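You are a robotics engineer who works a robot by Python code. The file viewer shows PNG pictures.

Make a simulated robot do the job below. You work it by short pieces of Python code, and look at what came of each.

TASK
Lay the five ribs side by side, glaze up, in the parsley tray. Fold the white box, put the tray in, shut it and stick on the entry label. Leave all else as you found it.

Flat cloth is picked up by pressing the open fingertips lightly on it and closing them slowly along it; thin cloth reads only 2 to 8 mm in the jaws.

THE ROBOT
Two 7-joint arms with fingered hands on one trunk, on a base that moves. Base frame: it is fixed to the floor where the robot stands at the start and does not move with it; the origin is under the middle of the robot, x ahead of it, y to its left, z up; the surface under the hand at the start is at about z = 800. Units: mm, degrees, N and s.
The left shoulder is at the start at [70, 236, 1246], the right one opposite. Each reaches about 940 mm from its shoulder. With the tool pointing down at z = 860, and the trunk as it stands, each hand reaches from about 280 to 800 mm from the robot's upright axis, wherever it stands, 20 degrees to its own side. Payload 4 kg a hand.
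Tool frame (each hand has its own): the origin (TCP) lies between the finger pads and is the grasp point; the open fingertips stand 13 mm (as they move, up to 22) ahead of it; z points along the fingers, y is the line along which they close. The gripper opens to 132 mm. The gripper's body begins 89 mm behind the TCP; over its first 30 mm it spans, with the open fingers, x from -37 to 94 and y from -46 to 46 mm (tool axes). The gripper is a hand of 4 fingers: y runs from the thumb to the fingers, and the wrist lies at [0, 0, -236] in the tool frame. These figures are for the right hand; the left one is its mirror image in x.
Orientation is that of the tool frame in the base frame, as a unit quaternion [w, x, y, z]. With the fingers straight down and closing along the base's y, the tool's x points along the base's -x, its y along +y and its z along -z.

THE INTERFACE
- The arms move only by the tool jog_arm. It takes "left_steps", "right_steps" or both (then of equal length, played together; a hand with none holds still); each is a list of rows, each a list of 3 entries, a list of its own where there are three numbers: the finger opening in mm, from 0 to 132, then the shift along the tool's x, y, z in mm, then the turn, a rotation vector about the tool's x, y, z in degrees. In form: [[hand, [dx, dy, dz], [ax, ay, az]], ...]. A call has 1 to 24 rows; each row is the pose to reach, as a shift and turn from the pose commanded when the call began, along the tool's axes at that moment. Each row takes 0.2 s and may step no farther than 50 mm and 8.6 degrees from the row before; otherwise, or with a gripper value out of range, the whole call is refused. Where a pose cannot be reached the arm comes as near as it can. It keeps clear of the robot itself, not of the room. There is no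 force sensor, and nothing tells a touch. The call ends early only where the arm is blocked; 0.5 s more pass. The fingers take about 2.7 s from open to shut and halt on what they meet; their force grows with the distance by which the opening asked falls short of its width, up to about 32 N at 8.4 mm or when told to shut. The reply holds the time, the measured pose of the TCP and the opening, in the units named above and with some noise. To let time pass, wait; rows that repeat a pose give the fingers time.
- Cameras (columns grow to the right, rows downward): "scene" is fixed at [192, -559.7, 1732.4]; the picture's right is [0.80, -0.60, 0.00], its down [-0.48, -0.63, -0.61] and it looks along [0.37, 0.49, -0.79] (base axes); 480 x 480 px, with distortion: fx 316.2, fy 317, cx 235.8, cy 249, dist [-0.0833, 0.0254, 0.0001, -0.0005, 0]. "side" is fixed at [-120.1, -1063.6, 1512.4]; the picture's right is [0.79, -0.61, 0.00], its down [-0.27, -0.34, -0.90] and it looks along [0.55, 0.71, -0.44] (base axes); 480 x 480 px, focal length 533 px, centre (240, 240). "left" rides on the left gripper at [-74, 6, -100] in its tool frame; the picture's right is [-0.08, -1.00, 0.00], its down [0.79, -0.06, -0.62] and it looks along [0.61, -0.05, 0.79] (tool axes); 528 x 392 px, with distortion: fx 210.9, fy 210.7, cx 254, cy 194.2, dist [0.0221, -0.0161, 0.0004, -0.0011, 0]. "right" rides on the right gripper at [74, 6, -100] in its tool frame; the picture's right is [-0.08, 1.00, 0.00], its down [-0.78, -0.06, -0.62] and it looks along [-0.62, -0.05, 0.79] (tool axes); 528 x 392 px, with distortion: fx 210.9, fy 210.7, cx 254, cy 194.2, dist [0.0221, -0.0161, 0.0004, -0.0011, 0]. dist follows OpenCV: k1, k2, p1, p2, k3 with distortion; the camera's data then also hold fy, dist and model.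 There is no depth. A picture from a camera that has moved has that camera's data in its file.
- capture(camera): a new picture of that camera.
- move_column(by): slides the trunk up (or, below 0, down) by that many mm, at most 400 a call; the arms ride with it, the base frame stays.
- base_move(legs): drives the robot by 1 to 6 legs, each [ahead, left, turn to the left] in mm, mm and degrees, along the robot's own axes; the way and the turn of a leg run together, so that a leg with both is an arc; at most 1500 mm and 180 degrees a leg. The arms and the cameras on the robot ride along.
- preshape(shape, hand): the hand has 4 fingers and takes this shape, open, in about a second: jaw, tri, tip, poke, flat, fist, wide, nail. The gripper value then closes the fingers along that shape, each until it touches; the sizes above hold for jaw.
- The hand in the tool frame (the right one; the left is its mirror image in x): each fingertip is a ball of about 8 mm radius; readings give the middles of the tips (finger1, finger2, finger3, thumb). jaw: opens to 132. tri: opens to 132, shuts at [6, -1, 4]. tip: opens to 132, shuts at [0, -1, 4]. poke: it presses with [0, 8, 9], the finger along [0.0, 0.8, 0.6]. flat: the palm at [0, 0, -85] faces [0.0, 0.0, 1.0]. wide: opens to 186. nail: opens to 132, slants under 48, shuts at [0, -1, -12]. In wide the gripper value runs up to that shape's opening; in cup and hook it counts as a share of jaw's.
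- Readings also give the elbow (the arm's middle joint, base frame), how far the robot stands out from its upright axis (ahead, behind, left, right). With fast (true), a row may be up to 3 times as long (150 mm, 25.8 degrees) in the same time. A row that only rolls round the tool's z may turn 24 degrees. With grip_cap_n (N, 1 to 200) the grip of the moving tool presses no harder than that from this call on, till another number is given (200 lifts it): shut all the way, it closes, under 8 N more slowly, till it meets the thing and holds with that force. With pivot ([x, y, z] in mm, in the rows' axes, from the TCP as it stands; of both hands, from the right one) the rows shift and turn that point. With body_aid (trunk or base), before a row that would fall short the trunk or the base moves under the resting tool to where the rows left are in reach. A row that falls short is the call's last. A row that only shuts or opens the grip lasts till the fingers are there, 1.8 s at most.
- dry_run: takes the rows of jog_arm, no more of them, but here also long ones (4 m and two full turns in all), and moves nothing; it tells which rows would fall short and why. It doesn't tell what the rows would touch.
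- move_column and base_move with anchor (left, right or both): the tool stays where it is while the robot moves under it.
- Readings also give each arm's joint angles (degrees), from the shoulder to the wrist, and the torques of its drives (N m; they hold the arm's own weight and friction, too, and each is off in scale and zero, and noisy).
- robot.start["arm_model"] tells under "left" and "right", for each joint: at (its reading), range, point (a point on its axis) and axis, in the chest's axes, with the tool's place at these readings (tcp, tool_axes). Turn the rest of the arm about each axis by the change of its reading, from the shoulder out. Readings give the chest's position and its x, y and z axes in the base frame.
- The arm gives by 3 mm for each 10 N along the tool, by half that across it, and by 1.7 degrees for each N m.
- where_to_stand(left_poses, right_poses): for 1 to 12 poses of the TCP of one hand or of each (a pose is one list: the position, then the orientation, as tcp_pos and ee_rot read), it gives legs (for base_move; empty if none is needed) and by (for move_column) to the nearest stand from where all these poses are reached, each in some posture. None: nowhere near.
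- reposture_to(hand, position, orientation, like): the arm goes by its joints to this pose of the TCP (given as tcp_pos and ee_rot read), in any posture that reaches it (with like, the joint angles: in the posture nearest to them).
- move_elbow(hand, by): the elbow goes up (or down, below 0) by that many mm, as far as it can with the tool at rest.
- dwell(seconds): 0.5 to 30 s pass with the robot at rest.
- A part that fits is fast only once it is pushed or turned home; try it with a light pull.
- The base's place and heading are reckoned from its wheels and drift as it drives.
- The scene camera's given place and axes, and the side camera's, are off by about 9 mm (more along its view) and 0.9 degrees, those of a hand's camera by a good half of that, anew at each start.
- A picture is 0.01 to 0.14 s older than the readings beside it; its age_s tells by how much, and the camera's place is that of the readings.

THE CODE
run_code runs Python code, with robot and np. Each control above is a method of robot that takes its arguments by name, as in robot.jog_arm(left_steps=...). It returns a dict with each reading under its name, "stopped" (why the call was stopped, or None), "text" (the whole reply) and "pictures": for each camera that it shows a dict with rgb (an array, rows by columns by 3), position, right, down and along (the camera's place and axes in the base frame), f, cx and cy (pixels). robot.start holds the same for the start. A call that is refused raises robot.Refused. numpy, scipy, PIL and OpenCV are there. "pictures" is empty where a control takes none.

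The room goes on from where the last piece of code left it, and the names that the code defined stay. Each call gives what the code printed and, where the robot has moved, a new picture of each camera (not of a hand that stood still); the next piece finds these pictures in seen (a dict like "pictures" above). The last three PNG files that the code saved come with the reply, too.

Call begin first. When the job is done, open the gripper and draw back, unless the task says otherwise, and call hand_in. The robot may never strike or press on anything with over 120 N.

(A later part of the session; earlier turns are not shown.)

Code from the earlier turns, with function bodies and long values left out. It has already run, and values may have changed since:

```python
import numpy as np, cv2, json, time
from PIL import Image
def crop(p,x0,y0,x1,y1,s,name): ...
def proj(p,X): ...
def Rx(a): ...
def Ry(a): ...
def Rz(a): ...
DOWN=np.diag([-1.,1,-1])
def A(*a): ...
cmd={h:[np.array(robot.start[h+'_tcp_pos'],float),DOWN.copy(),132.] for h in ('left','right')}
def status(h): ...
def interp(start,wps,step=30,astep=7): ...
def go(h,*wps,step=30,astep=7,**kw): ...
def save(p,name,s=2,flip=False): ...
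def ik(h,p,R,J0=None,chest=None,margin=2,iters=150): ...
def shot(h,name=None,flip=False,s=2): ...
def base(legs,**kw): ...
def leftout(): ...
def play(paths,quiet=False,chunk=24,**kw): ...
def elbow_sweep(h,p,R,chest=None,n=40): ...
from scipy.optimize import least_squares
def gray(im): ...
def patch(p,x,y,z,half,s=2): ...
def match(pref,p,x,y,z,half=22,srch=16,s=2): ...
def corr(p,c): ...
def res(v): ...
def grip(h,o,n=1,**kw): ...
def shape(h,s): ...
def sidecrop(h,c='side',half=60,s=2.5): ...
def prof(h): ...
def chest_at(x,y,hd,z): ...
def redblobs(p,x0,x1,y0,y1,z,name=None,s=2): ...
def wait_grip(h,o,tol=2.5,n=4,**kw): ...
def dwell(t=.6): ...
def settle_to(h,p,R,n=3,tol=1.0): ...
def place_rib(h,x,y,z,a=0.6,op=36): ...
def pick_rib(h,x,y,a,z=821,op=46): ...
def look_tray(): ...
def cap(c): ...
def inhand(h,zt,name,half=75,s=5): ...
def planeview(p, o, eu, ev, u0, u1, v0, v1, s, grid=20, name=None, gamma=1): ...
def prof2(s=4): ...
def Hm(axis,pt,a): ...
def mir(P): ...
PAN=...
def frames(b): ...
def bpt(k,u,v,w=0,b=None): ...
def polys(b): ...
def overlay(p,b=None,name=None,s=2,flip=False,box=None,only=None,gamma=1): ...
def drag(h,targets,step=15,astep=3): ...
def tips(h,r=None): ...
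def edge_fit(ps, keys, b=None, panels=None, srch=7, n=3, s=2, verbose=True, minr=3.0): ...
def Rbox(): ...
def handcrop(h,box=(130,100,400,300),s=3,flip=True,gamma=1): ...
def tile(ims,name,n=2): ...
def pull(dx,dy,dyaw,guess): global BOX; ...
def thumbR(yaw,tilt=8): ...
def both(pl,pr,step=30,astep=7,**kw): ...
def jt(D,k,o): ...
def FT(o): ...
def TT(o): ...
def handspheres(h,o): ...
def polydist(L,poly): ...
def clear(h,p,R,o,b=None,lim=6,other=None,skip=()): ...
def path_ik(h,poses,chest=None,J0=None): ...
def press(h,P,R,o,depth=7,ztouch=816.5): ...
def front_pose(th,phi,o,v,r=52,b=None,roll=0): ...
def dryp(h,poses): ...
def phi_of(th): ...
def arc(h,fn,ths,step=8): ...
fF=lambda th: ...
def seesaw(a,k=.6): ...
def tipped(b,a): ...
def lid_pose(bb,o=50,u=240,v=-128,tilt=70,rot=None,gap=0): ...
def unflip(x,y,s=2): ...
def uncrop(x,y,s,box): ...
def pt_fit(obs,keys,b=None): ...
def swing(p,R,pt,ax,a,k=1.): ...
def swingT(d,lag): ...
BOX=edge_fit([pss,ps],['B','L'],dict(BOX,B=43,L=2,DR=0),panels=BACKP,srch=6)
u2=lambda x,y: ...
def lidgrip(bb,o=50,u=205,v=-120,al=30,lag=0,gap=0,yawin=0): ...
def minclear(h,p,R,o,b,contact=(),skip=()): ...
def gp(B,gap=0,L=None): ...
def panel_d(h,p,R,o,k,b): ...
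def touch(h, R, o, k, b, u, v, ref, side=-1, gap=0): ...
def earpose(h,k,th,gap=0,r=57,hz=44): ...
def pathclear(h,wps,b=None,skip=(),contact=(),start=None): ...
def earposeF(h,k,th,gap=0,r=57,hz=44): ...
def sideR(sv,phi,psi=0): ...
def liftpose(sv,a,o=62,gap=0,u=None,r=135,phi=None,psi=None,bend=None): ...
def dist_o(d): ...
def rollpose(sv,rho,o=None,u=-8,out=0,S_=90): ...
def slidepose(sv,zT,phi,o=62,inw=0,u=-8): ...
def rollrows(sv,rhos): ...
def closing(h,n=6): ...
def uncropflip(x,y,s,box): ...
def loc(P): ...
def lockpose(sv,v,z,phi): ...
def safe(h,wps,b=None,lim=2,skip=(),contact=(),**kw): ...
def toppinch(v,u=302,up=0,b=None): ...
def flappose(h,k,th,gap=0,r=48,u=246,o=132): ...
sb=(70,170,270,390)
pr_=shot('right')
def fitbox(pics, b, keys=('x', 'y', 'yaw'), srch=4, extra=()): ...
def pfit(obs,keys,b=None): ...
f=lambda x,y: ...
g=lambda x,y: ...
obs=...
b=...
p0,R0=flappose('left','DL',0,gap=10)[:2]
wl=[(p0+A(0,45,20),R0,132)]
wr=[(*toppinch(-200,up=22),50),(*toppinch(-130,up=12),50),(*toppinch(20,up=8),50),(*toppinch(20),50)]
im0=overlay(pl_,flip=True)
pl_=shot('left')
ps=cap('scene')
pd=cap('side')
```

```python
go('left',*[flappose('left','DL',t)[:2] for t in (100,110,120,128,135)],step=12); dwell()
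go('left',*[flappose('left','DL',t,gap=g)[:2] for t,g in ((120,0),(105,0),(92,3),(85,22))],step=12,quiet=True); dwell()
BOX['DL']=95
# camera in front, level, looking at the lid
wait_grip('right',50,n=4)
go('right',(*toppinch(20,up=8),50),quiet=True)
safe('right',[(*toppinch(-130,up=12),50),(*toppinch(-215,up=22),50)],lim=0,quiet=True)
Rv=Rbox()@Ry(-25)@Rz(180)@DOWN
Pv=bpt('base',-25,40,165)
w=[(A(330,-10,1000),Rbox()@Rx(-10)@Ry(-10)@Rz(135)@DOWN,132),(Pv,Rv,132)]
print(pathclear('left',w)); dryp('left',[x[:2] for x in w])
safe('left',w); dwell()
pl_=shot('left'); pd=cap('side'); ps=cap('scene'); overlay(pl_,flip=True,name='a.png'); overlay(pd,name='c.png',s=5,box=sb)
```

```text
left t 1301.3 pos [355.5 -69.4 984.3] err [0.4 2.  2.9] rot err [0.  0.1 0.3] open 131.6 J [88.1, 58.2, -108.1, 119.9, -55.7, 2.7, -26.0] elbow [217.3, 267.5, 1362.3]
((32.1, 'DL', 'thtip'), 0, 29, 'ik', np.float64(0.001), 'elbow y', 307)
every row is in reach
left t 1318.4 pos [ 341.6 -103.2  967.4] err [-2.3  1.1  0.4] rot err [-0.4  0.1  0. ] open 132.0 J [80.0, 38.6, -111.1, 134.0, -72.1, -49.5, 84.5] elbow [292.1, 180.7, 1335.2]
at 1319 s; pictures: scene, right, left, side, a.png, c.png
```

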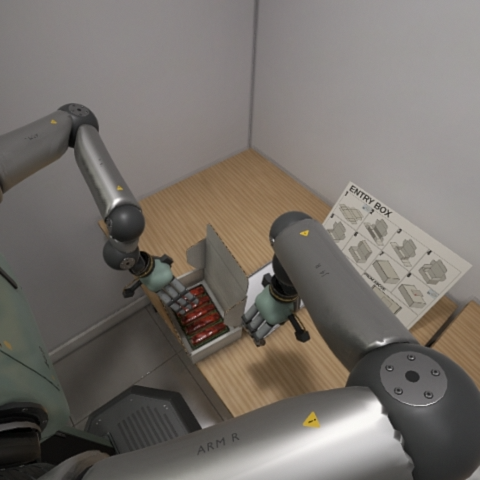

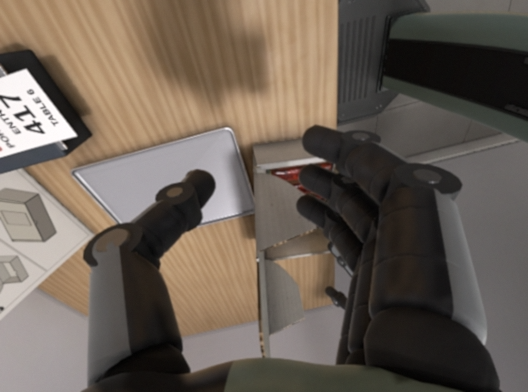

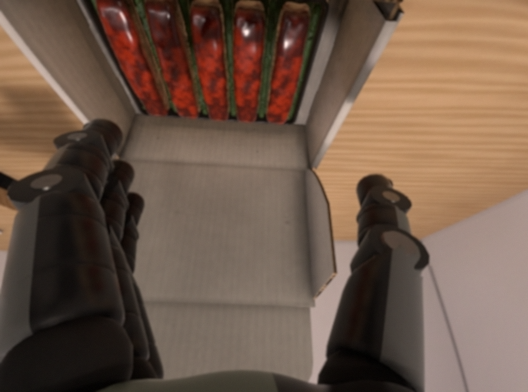

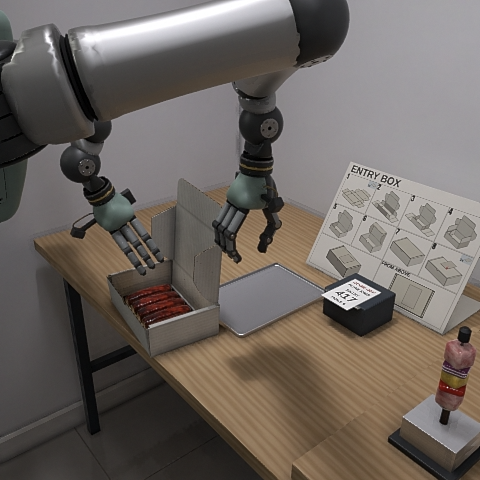

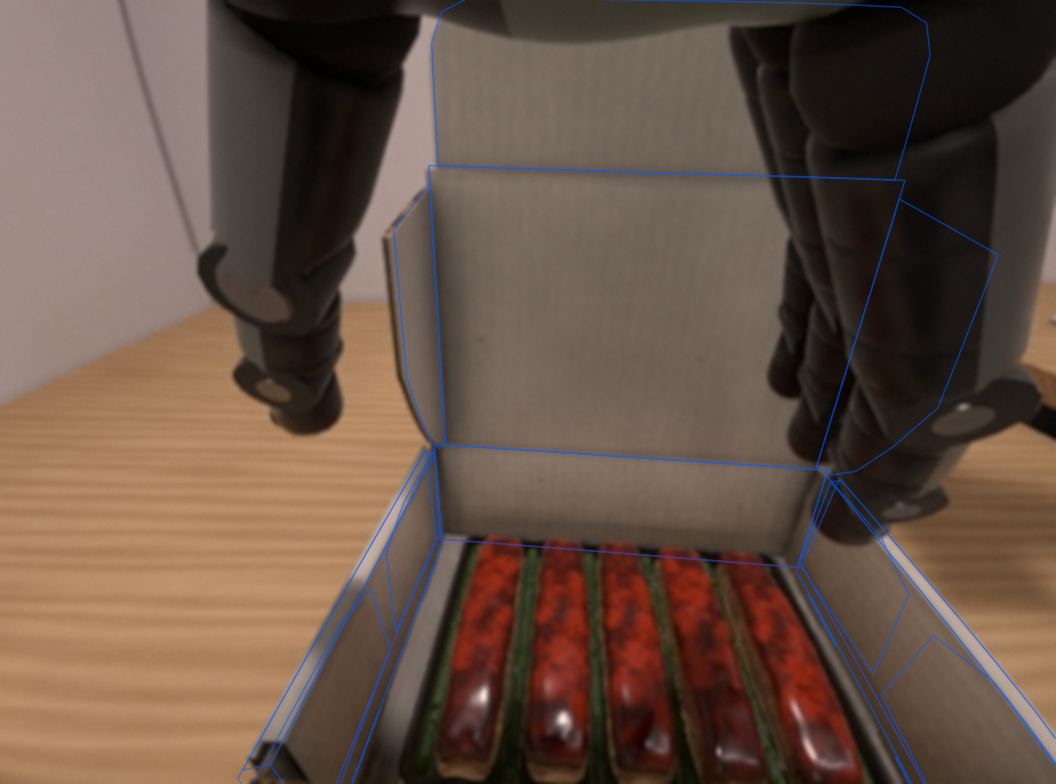

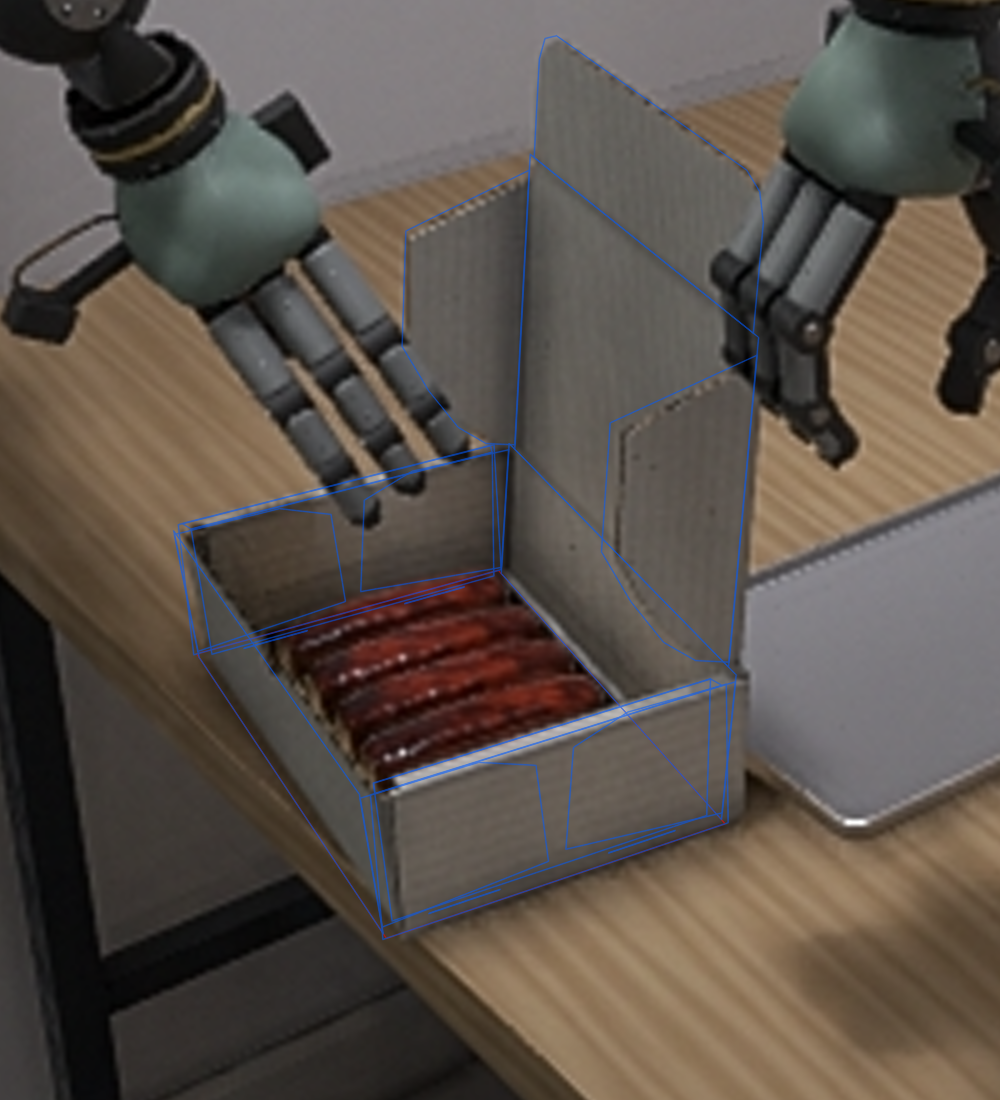

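```python
BOX.update(x=370,yaw=-6.6,y=-147.5,B=85.5,L=1.5)
Rvl=Rbox()@Ry(-25)@Rz(180)@DOWN; Rvr=Rbox()@Ry(-25)@DOWN
safe('left',[(bpt('base',-45,119,165),Rvl,132)],quiet=True)
w=[(A(380,-350,1020),Rbox()@Ry(-10)@Rz(45)@DOWN,132),(bpt('base',-45,-119,165),Rvr,132)]
dryp('right',[x[:2] for x in w]); safe('right',w,quiet=True); dwell()
pl_=shot('left'); pr_=shot('right'); pd=cap('side')
b=edge_fit([pl_,pr_,pd],['x','y','yaw','B','L'],BOX,panels=[('B',[1,3]),('L',[1]),('T',[0,6]),('PL',[1,3]),('PR',[1,3])],srch=3)
b=edge_fit([pl_,pr_],['DL','DR'],b,panels=[('DL',[2,3,4,5]),('DR',[2,3,4,5])],srch=3)
tile([overlay(pl_,b,flip=True,s=4,box=(140,60,400,340),gamma=.8),overlay(pr_,b,flip=True,s=4,box=(140,60,400,340),gamma=.8)],'a.png',2)
```

```text
every row is in reach
{'x': 370.6, 'y': -149.0, 'yaw': -6.2, 'B': 89.4, 'L': -5.9} 152 inl 70
{'DL': 90.4, 'DR': 90.3} 42 inl 20
at 1324 s; pictures: scene, right, left, side
```

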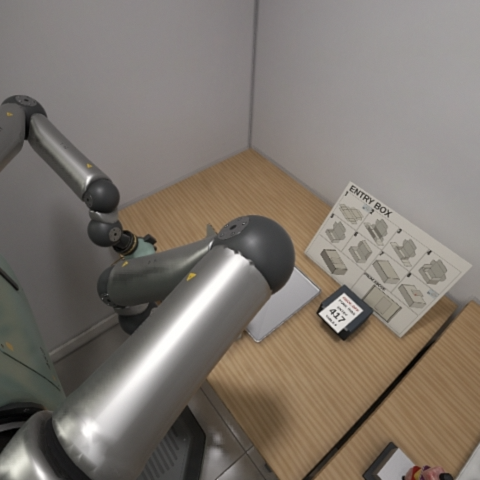

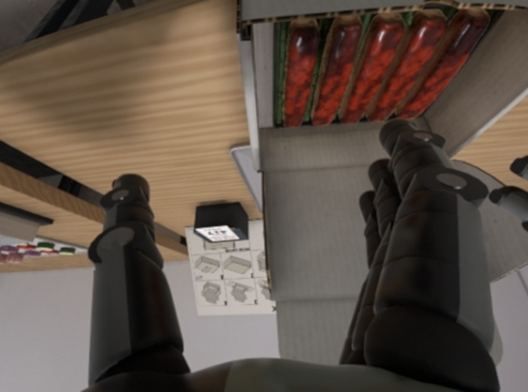

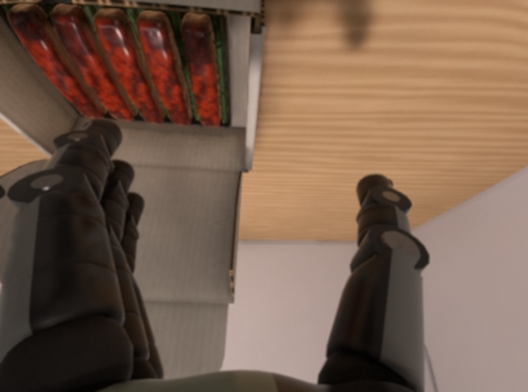

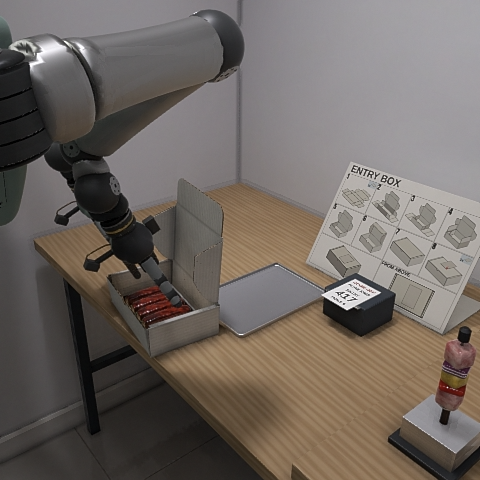

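```python
print(loc(pl_['position']),loc(pr_['position']))
bxx=(200,0,320,340)
def rawcrop(p,box,s,gamma=.8):
    im=p['rgb'][box[1]:box[3],box[0]:box[2]][::-1,::-1]; im=(255*(im/255.)**gamma).astype(np.uint8); return cv2.resize(np.ascontiguousarray(im),None,fx=s,fy=s,interpolation=cv2.INTER_CUBIC)
tile([rawcrop(pl_,(190,0,300,340),3),overlay(pl_,b,flip=True,s=3,box=(190,0,300,340),gamma=.8),rawcrop(pr_,(210,0,320,340),3),overlay(pr_,b,flip=True,s=3,box=(210,0,320,340),gamma=.8)],'a.png',4)
```

```text
[-149.7  117.7  226.5] [-154.3 -112.7  226.8]
at 1324 s; pictures: a.png
```

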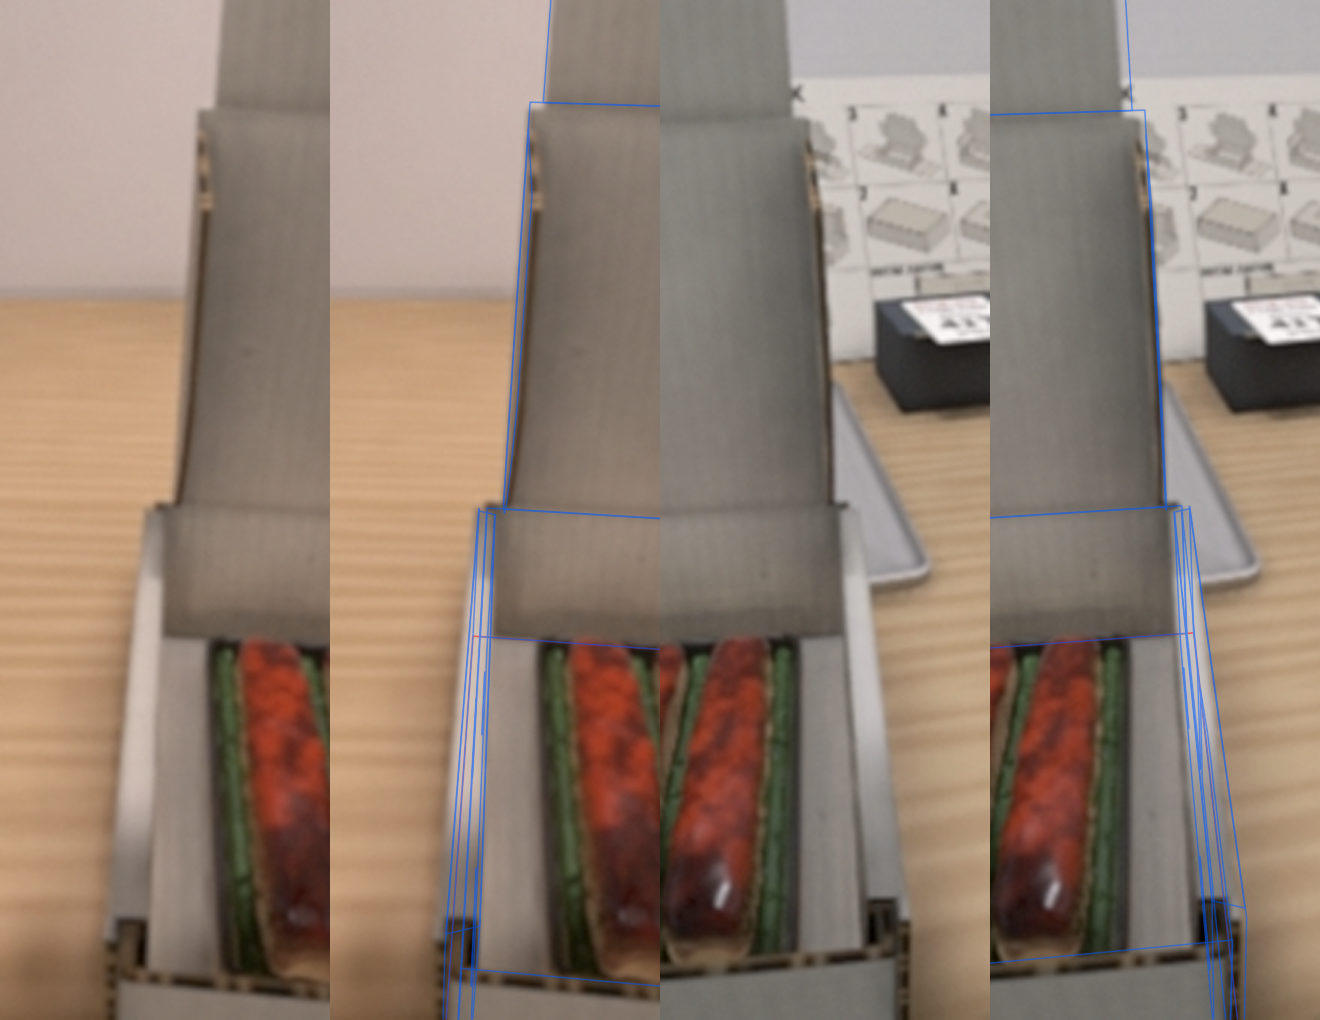

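```python
BOX.update(x=370.4,y=-149,yaw=-6.2,B=85.5,L=0.5,DL=91,DR=91)
b=edge_fit([pl_,pr_,pd],['B','L'],BOX,panels=[('B',[1]),('L',[1]),('T',[0,3,6]),('DL',[3,4,5]),('DR',[3,4,5])],srch=2.5)
overlay(pd,BOX,name='c.png',s=5,box=sb)
def flappinch(back=0,tilt=58,u=258,r=32):
    R=Rbox()@Ry(-tilt)@DOWN; P=bpt('DL',u,113.5+r,-1)
    return P-R[:,2]*(5+back),R
def tuckpose(th,gap=0,r=50,v=-25,o=132):
    bb=dict(BOX); bb['T']=th; lean=np.interp(th,[0,60,100],[14,5,0])
    R=Rbox()@Ry(lean)@Rx(8)@Rz(90)@DOWN
    p,n,L=touch('right',R,o,'T',bb,310+r,v,TT(o),gap=gap); return p,R,n,L,bb
pl0,Rl0=flappinch()
for back in (0,70):
    p,R=flappinch(back); J,e,pts=ik('left',p,R,[70,60,-110,120,0,0,-60]); print(p.round(),clear('left',p,R,30,dict(BOX,T=100),lim=15),round(e,2),J.round(),pts[3].round())
for th in (0,30,60,95):
    p,R,n,L,bb=tuckpose(th); J,e,pts=ik('right',p,R,[95,0,-110,80,-70,20,0])
    print(th,p.round(),n,L.round(),minclear('right',p,R,132,bb,skip=('T',)),clear('right',p,R,132,bb,lim=25,other=(pl0,Rl0,0)).get('hand'),round(e,2),J.round(),pts[3].round())
wl=[(bpt('base',-45,170,200),Rbox()@Ry(-15)@Rz(90)@DOWN,40),(*flappinch(70),40),(*flappinch(0),40)]
print(pathclear('left',wl)); dryp('left',[x[:2] for x in wl])
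```

```text
{'B': 88.9, 'L': -5.2} 176 inl 69
[439. -42. 985.] {'T': ('thmid', 9.4), 'DL': ('f1tip', 13.5)} 0.14 [  90.   49. -145.  129.   21.  -66. -170.] [ 250.  243. 1361.]
[ 380.  -35. 1022.] {} 0.2 [  94.   57. -145.  142.   13.  -72. -170.] [ 214.  274. 1378.]
0 [ 406. -179. 1103.] thdist [373. -27. -11.] (41.3, 'L', 'thtip') None 0.0 [ 101.    7. -102.   87.  -71.   26.   -0.] [ 353. -489. 1451.]
30 [ 378. -175. 1098.] thtip [360. -25. -11.] (41.7, 'L', 'thtip') None 0.0 [ 101.    8. -101.   97.  -70.   18.    8.] [ 352. -499. 1450.]
60 [ 354. -173. 1079.] thtip [360. -25. -11.] (42.2, 'L', 'thtip') None 0.0 [ 100.    8. -101.  104.  -69.   10.   14.] [ 353. -498. 1443.]
95 [ 338. -171. 1047.] thtip [360. -25. -11.] (42.4, 'L', 'thtip') None 0.0 [  97.    7. -104.  109.  -68.    1.   18.] [ 356. -488. 1427.]
((18.6, 'DL', 'f1tip'), 54, 55, 'ik', np.float64(0.083), 'elbow y', 295)
left hand would fall short: row 2, 3 (row 2: joint 3, 4, 5 at its end (1 is at the shoulder); short by 31.0 mm and 42.0 degrees; another posture of the arm reaches the last pose; with body_aid the robot looks for a place from which the rows are in reach)
at 1324 s; pictures: scene, side, c.png
```

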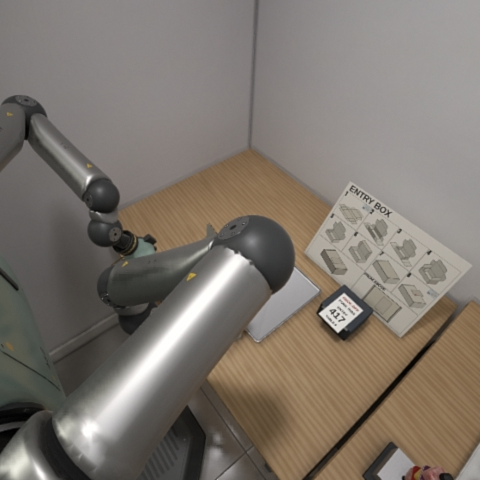

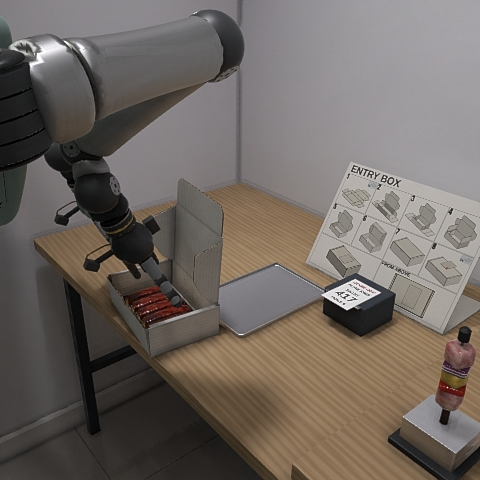

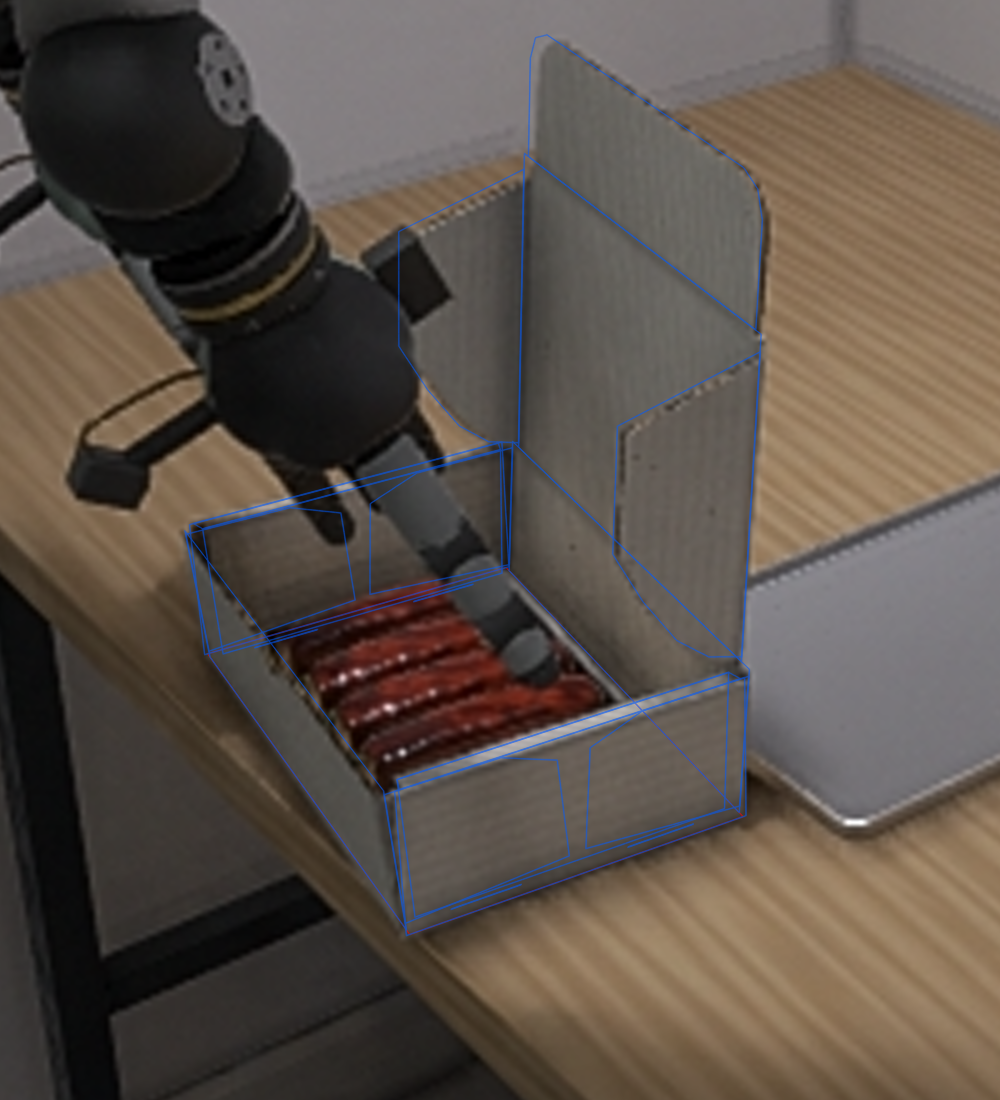

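```python
BOX.update(B=85,L=0)
def flappinch(back=0,tilt=65,u=238,r=40):
    R=Rbox()@Ry(-tilt)@Rz(180)@DOWN; P=bpt('DL',u,113.5+r,-1)
    return P-R[:,2]*(5+back),R
for tilt,u,r in ((50,228,44),(58,234,42),(65,240,40),(75,250,36)):
    out=[]
    p,R=flappinch(0,tilt,u,r)
    print(tilt,p.round(),clear('left',p,R,0,dict(BOX,T=97),lim=14),path_ik('left',[x[:2] for x in interp(cmd['left'],[flappinch(60,tilt,u,r),(p,R)],30,8)])[0:2])
    dryp('left',[flappinch(60,tilt,u,r),(p,R)])
```

```text
50 [427. -41. 957.] {'DL': ('thtip', 1.5)} (np.float64(0.001), 302)
every row is in reach
58 [429. -41. 962.] {'DL': ('thtip', 1.5)} (np.float64(0.0), 302)
every row is in reach
65 [432. -41. 967.] {'DL': ('thtip', 1.5)} (np.float64(0.001), 304)
every row is in reach
75 [436. -42. 976.] {'T': ('f3mid', 13.5), 'DL': ('thtip', 1.5)} (np.float64(0.001), 306)
every row is in reach
at 1324 s; pictures: scene, side
```

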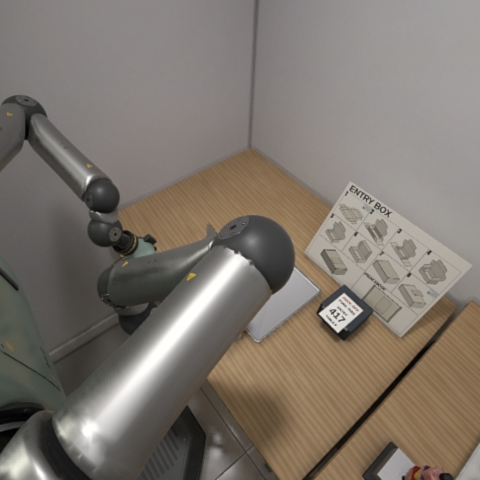

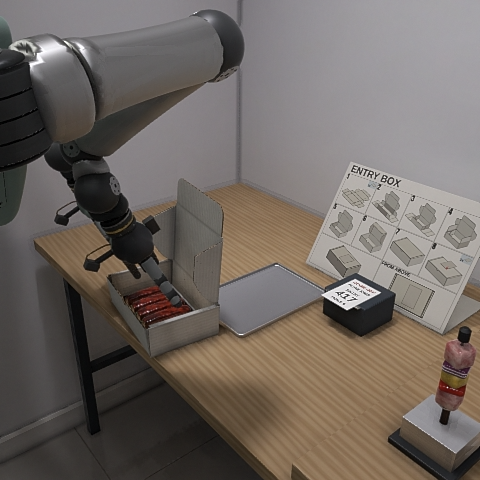

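```python
FP=lambda back:flappinch(back,75,252,36)
p0,R0=tuckpose(0,gap=10)[:2]
wr=[(A(330,-250,1060),Rbox()@Rz(50)@DOWN,132),(A(335,-200,1150),R0,132),(p0+A(0,0,45),R0,132),(p0,R0,132)]
dryp('right',[x[:2] for x in wr]+[tuckpose(t)[:2] for t in (30,60,95)])
safe('right',wr,quiet=True)
wait_grip('left',40)
safe('left',[(*FP(65),40),(*FP(0),40)],step=20); settle_to('left',*FP(0))
pl_=shot('left'); im0=overlay(pl_,flip=True)
grip('left',0,5,grip_cap_n=30); closing('left',2)
go('right',*[tuckpose(t)[:2] for t in range(0,51,10)],step=10); dwell()
pl_=shot('left'); pd=cap('side'); pr_=shot('right'); bb=dict(BOX,T=50)
tile([im0,overlay(pl_,bb,flip=True)],'a.png',1); overlay(pd,bb,name='c.png',s=5,box=sb)
```

```text
every row is in reach
left t 1335.9 pos [438.  -41.4 980.4] err [1.8 0.2 2.1] rot err [-0.2  0.1  0. ] open 40.7 J [21.2, 53.7, -91.9, 118.7, 68.6, -28.3, -58.8] elbow [88.5, 252.1, 1168.5]
[0.7, 0.7] [[-22.8, 5.2, 5.6], [0.3, 5.3, 5.0], [22.7, 6.3, 4.7], [0.4, -9.0, 1.3]] [435.8, -41.3, 977.8]
right t 1344.1 pos [ 363.4 -171.4 1087.7] err [-1.5  2.7  0.7] rot err [-0.5 -0.1  0.2] open 131.2 J [113.4, 4.2, -114.8, 104.2, -52.5, 20.9, 18.8] elbow [329.4, -482.8, 1512.3]
at 1345 s; pictures: scene, right, left, side, a.png, c.png
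```

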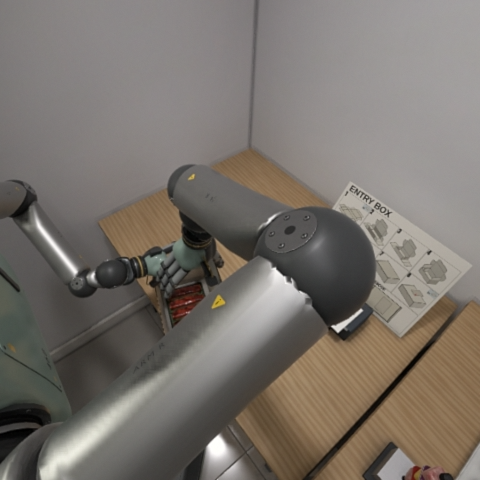

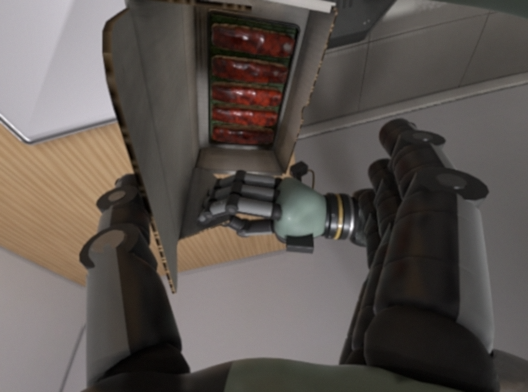

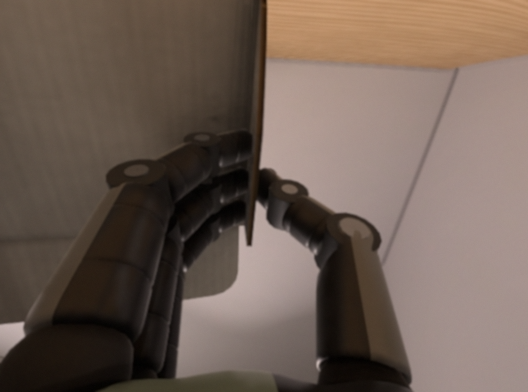

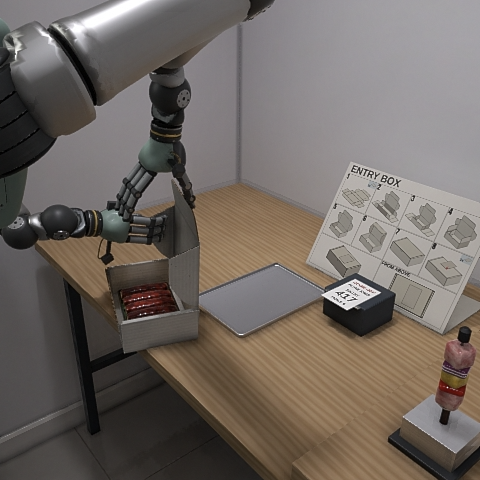

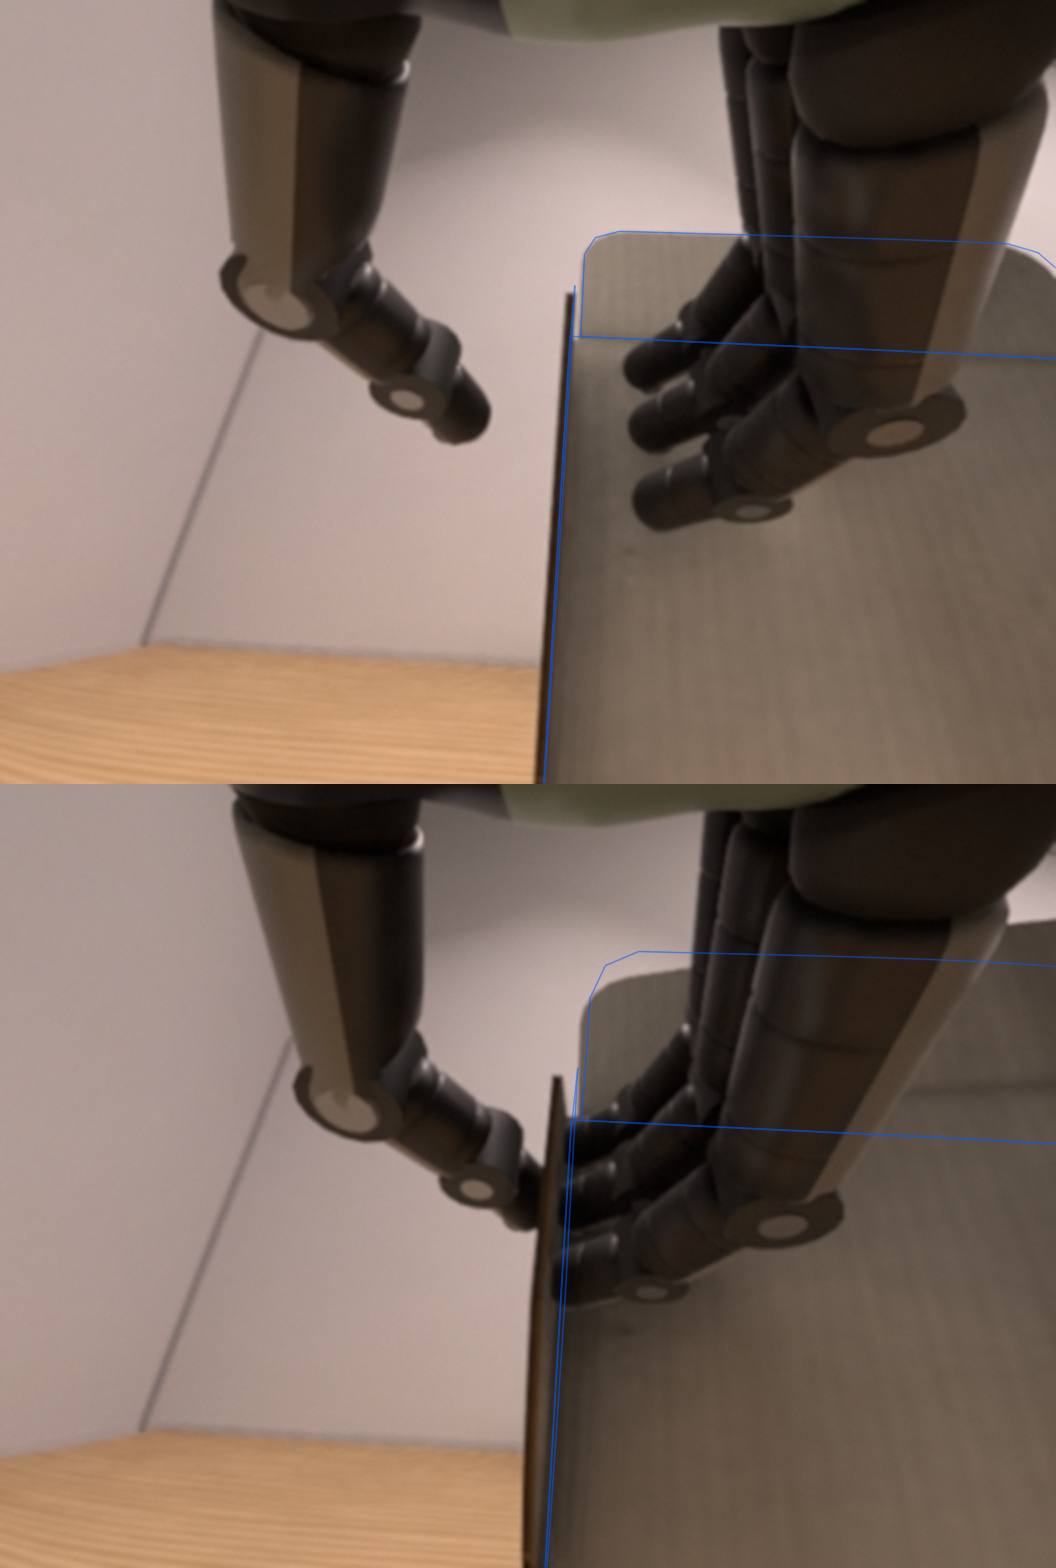

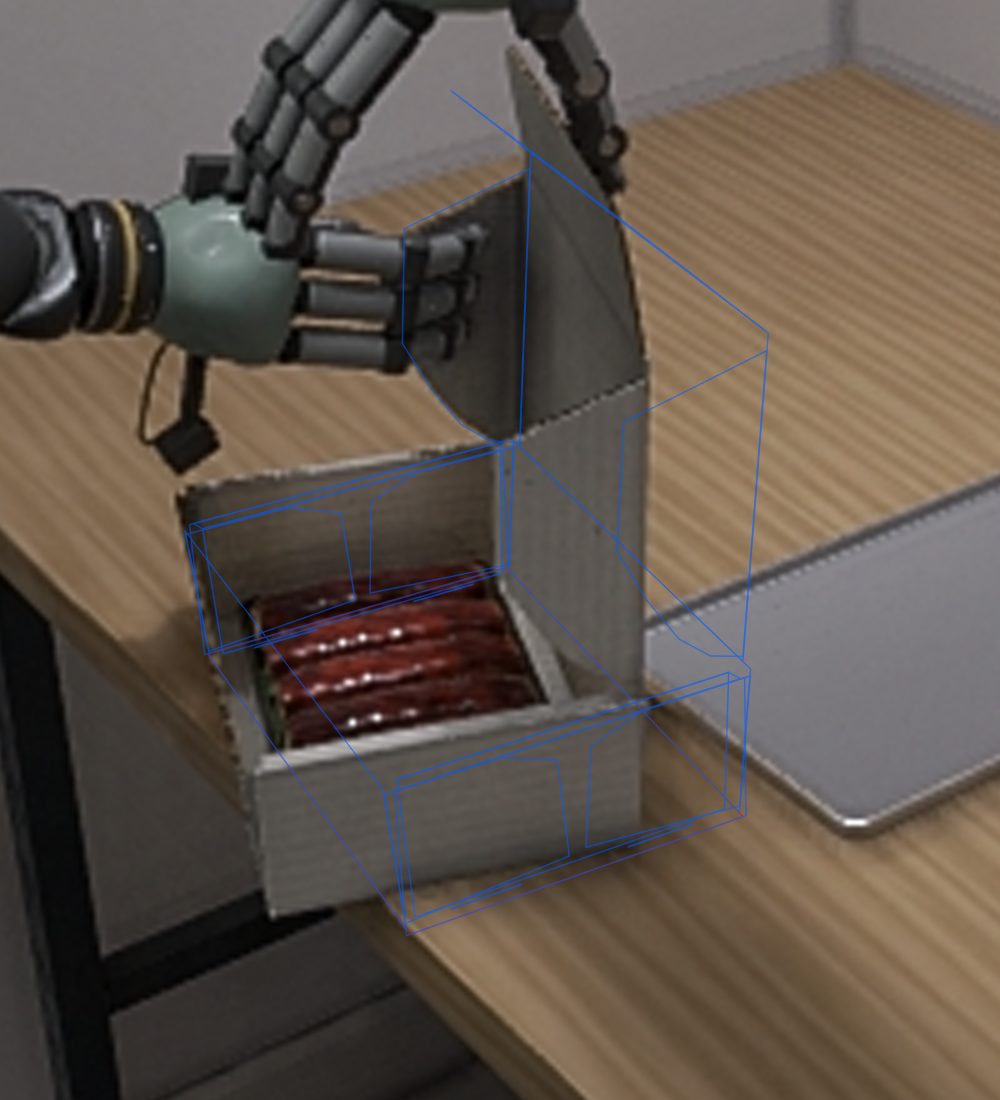

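```python
import inspect
print(BOX, PAN)
status('left');status('right')
ps=cap('side'); pc=cap('scene')
save(crop(ps,*sb,s=4) if False else ps['rgb'],'a.png') if False else None
print(sb)
```

```text
{'F': 86.1181136482927, 'B': 85, 'L': 0, 'T': 0, 'DL': 91, 'DR': 91, 'EFL': 90, 'EFR': 90, 'EBL': 90, 'EBR': 90, 'SL': 90, 'SR': 90, 'PL': 90, 'PR': 90, 'IL': 90, 'IR': 90, 'x': 370.4, 'y': -149, 'z': 802.0, 'yaw': -6.2, 'pitch': 0.0, 'roll': 0.0} {'base': (None, None, None, [(-79.5, -124), (79.5, -124), (79.5, 124), (-79.5, 124)]), 'F': ('base', (0, 1, 0), (-79.5, 0, 0), [(-79.5, -120.5), (-152, -120.5), (-152, 120.5), (-79.5, 120.5)]), 'B': ('base', (0, -1, 0), (79.5, 0, 0), [(79.5, -120.5), (153.5, -120.5), (153.5, 120.5), (79.5, 120.5)]), 'L': ('B', (0, -1, 0), (153.5, 0, 0), [(153.5, -113.5), (310, -113.5), (310, 113.5), (153.5, 113.5)]), 'T': ('L', (0, -1, 0), (310, 0, 0), [(310, -109), (359, -109), (370.5, -104), (375.5, -92), (375.5, 92), (370.5, 104), (359, 109), (310, 109)]), 'DL': ('L', (1, 0, 0), (0, 113.5, 0), [(156, 113.5), (160, 130), (172, 146), (195, 163), (221, 178), (280, 178), (302, 113.5)]), 'DR': ('L', (-1, 0, 0), (0, -113.5, 0), [(156, -113.5), (160, -130), (172, -146), (195, -163), (221, -178), (280, -178), (302, -113.5)]), 'EFL': ('F', (1, 0, 0), (0, 120.5, 0), [(-83, 120.5), (-83, 196.5), (-134, 196.5), (-146, 172), (-150, 120.5)]), 'EFR': ('F', (-1, 0, 0), (0, -120.5, 0), [(-83, -120.5), (-83, -196.5), (-134, -196.5), (-146, -172), (-150, -120.5)]), 'EBL': ('B', (1, 0, 0), (0, 120.5, 0), [(83, 120.5), (83, 196.5), (134, 196.5), (146, 172), (150, 120.5)]), 'EBR': ('B', (-1, 0, 0), (0, -120.5, 0), [(83, -120.5), (83, -196.5), (134, -196.5), (146, -172), (150, -120.5)]), 'SL': ('base', (1, 0, 0), (0, 124, 0), [(-81, 124), (81, 124), (81, 197), (-81,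 197)]), 'SR': ('base', (-1, 0, 0), (0, -124, 0), [(-81, -124), (81, -124), (81, -197), (-81, -197)]), 'PL': ('SL', (1, 0, 0), (0, 197, 0), [(-79, 197), (79, 197), (77, 204), (-77, 204)]), 'PR': ('SR', (-1, 0, 0), (0, -197, 0), [(-79, -197), (79, -197), (77, -204), (-77, -204)]), 'IL': ('PL', (1, 0, 0), (0, 204, 0), [(-77, 204), (77, 204), (74, 275), (-74, 275)]), 'IR': ('PR', (-1, 0, 0), (0, -204, 0), [(-77, -204), (77, -204), (74, -275), (-74, -275)])}
left t 1344.7 pos [433.8 -41.4 978. ] err [-0.8  0.4  1.2] rot err [-0.1 -0.  -0.2] open 0.7 J [20.8, 53.7, -92.1, 118.5, 69.0, -27.6, -58.9] elbow [86.7, 249.0, 1170.4]
right t 1344.7 pos [ 363.7 -171.7 1087.9] err [-1.2  2.4  0.9] rot err [-0.5 -0.1  0.2] open 132.0 J [113.4, 4.2, -114.8, 104.2, -52.5, 20.9, 18.8] elbow [329.4, -482.8, 1512.3]
(70, 170, 270, 390)
at 1345 s; pictures: none, as the robot has not moved
```

```python
crop(ps,70,170,270,390,5,'a.png'); crop(pc,120,200,320,400,5,'b.png')
pl=cap('left'); pr=cap('right')
tile_im=np.hstack([cv2.resize(pl['rgb'],None,fx=1.5,fy=1.5,interpolation=cv2.INTER_CUBIC),cv2.resize(pr['rgb'],None,fx=1.5,fy=1.5,interpolation=cv2.INTER_CUBIC)])
Image.fromarray(tile_im).save('c.png')
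```

```text
at 1345 s; pictures: a.png, b.png, c.png
```

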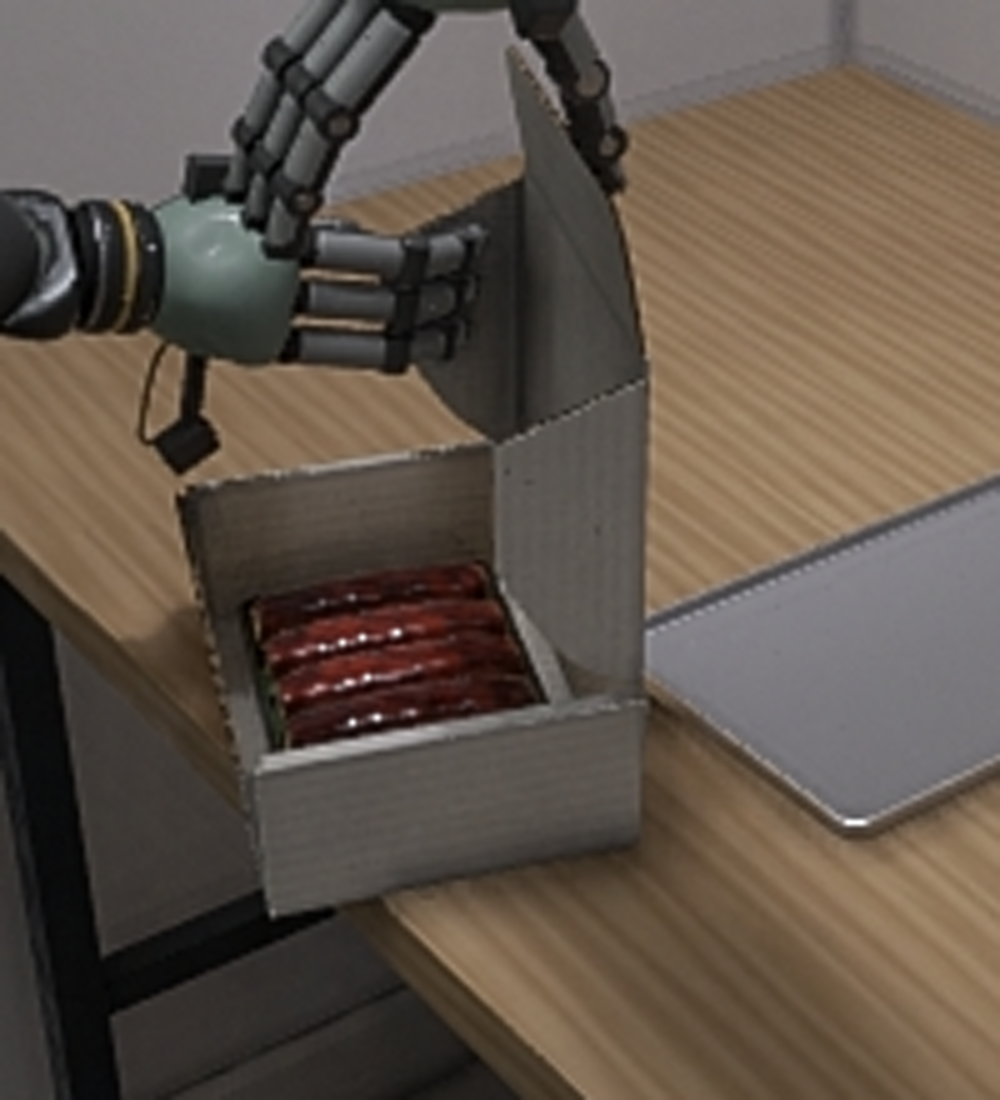

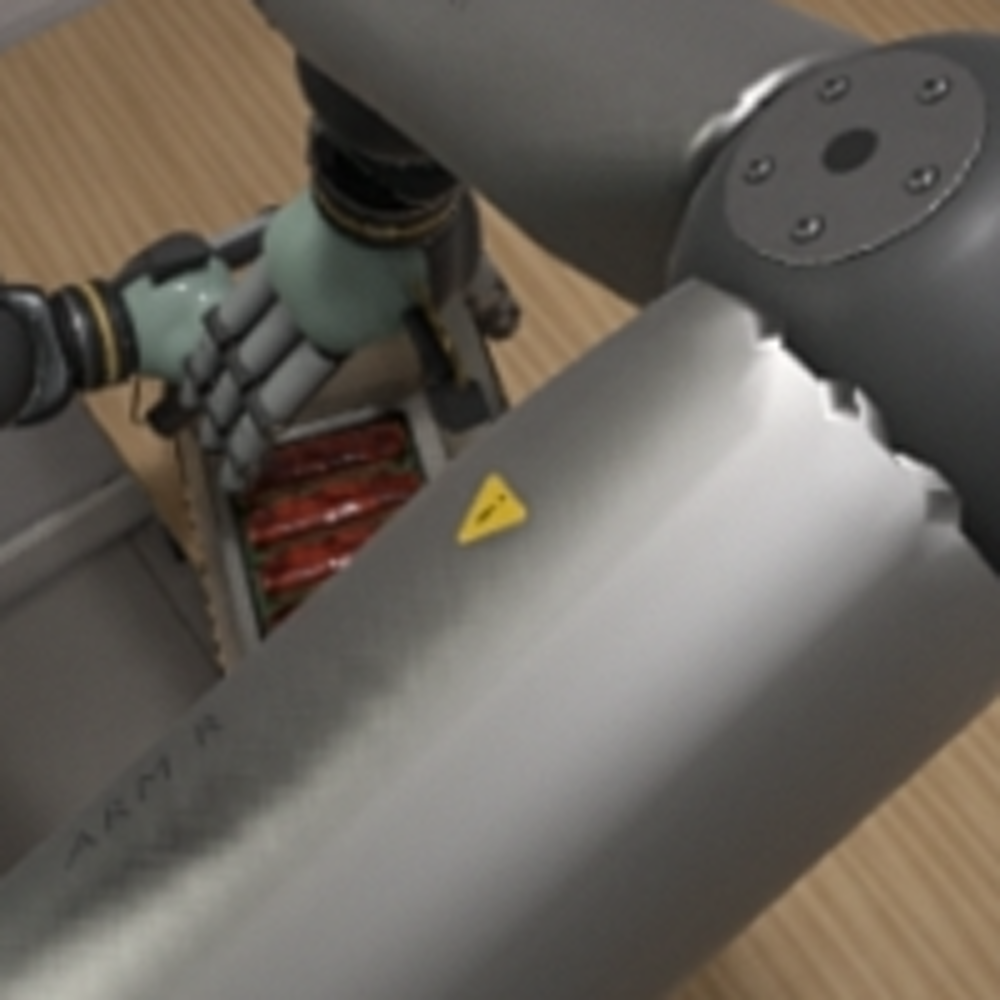

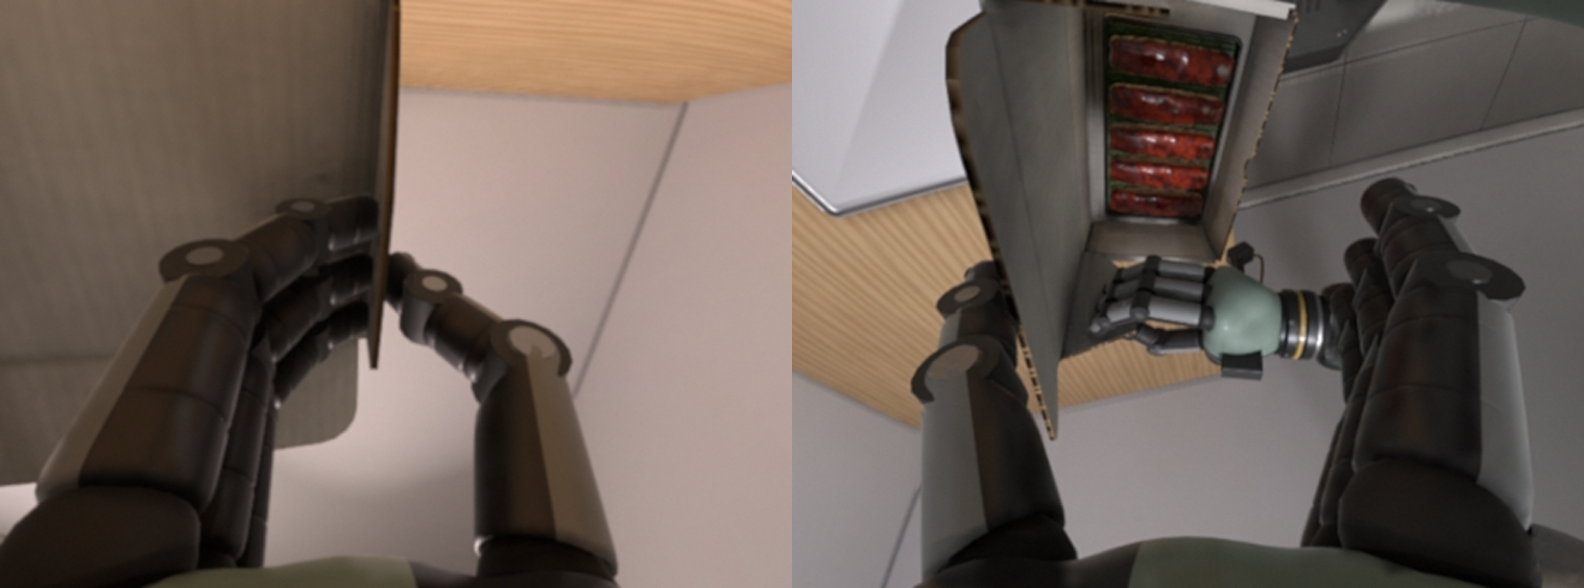

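```python
def sp(x,y): return A((x+.5)/5-.5+70,(y+.5)/5-.5+170)
obs=[(ps,'base',-81,-125,-1,sp(270,915)),(ps,'base',81,-125,-1,sp(638,845)),(ps,'base',-81,-124,75,sp(257,772)),(ps,'base',81,-124,75,sp(645,705)),
(ps,'base',-81,120,75,sp(180,490)),(ps,'base',81,117,75,sp(497,443)),(ps,'L',310,-113.5,0,sp(646,378)),(ps,'L',310,113.5,0,sp(524,180)),(ps,'T',373,100,0,sp(512,47))]
b=dict(BOX,yaw=-22,x=340,T=20)
b=pfit(obs,['x','y','yaw','L','T'],b)
b2=pfit(obs,['x','y','yaw','L','T','pitch','roll','z'],b)
overlay(ps,b,'a.png',5,box=sb)
overlay(pr,b,'b.png',2)
for c in [(-81,-125),(81,-125),(81,125),(-81,125)]: print(c,bpt('base',*c,0,b).round(0))
```

```text
{'x': 350.2, 'y': -130.1, 'yaw': -18.3, 'L': 2.9, 'T': 5.5} res [-0.2  2.4  1.2  1.1 -1.   0.8 -1.3 -0.3 -0.1  0.8  2.7  0.6  0.3 -3.1
 -1.  -4.4 -0.2 -0.9]
{'x': 359.8, 'y': -106.2, 'yaw': -17.4, 'L': 3.6, 'T': 5.0, 'pitch': 1.4, 'roll': 1.0, 'z': 788.0} res [ 0.3  0.5 -0.3  0.5  0.7 -0.3 -1.8  0.  -0.1 -0.2  1.4  0.8  0.9 -0.4
 -1.4 -2.5  0.3  1.7]
(-81, -125) [ 234. -223.  802.]
(81, -125) [ 388. -274.  802.]
(81, 125) [466. -37. 802.]
(-81, 125) [312.  14. 802.]
at 1345 s; pictures: a.png, b.png
```

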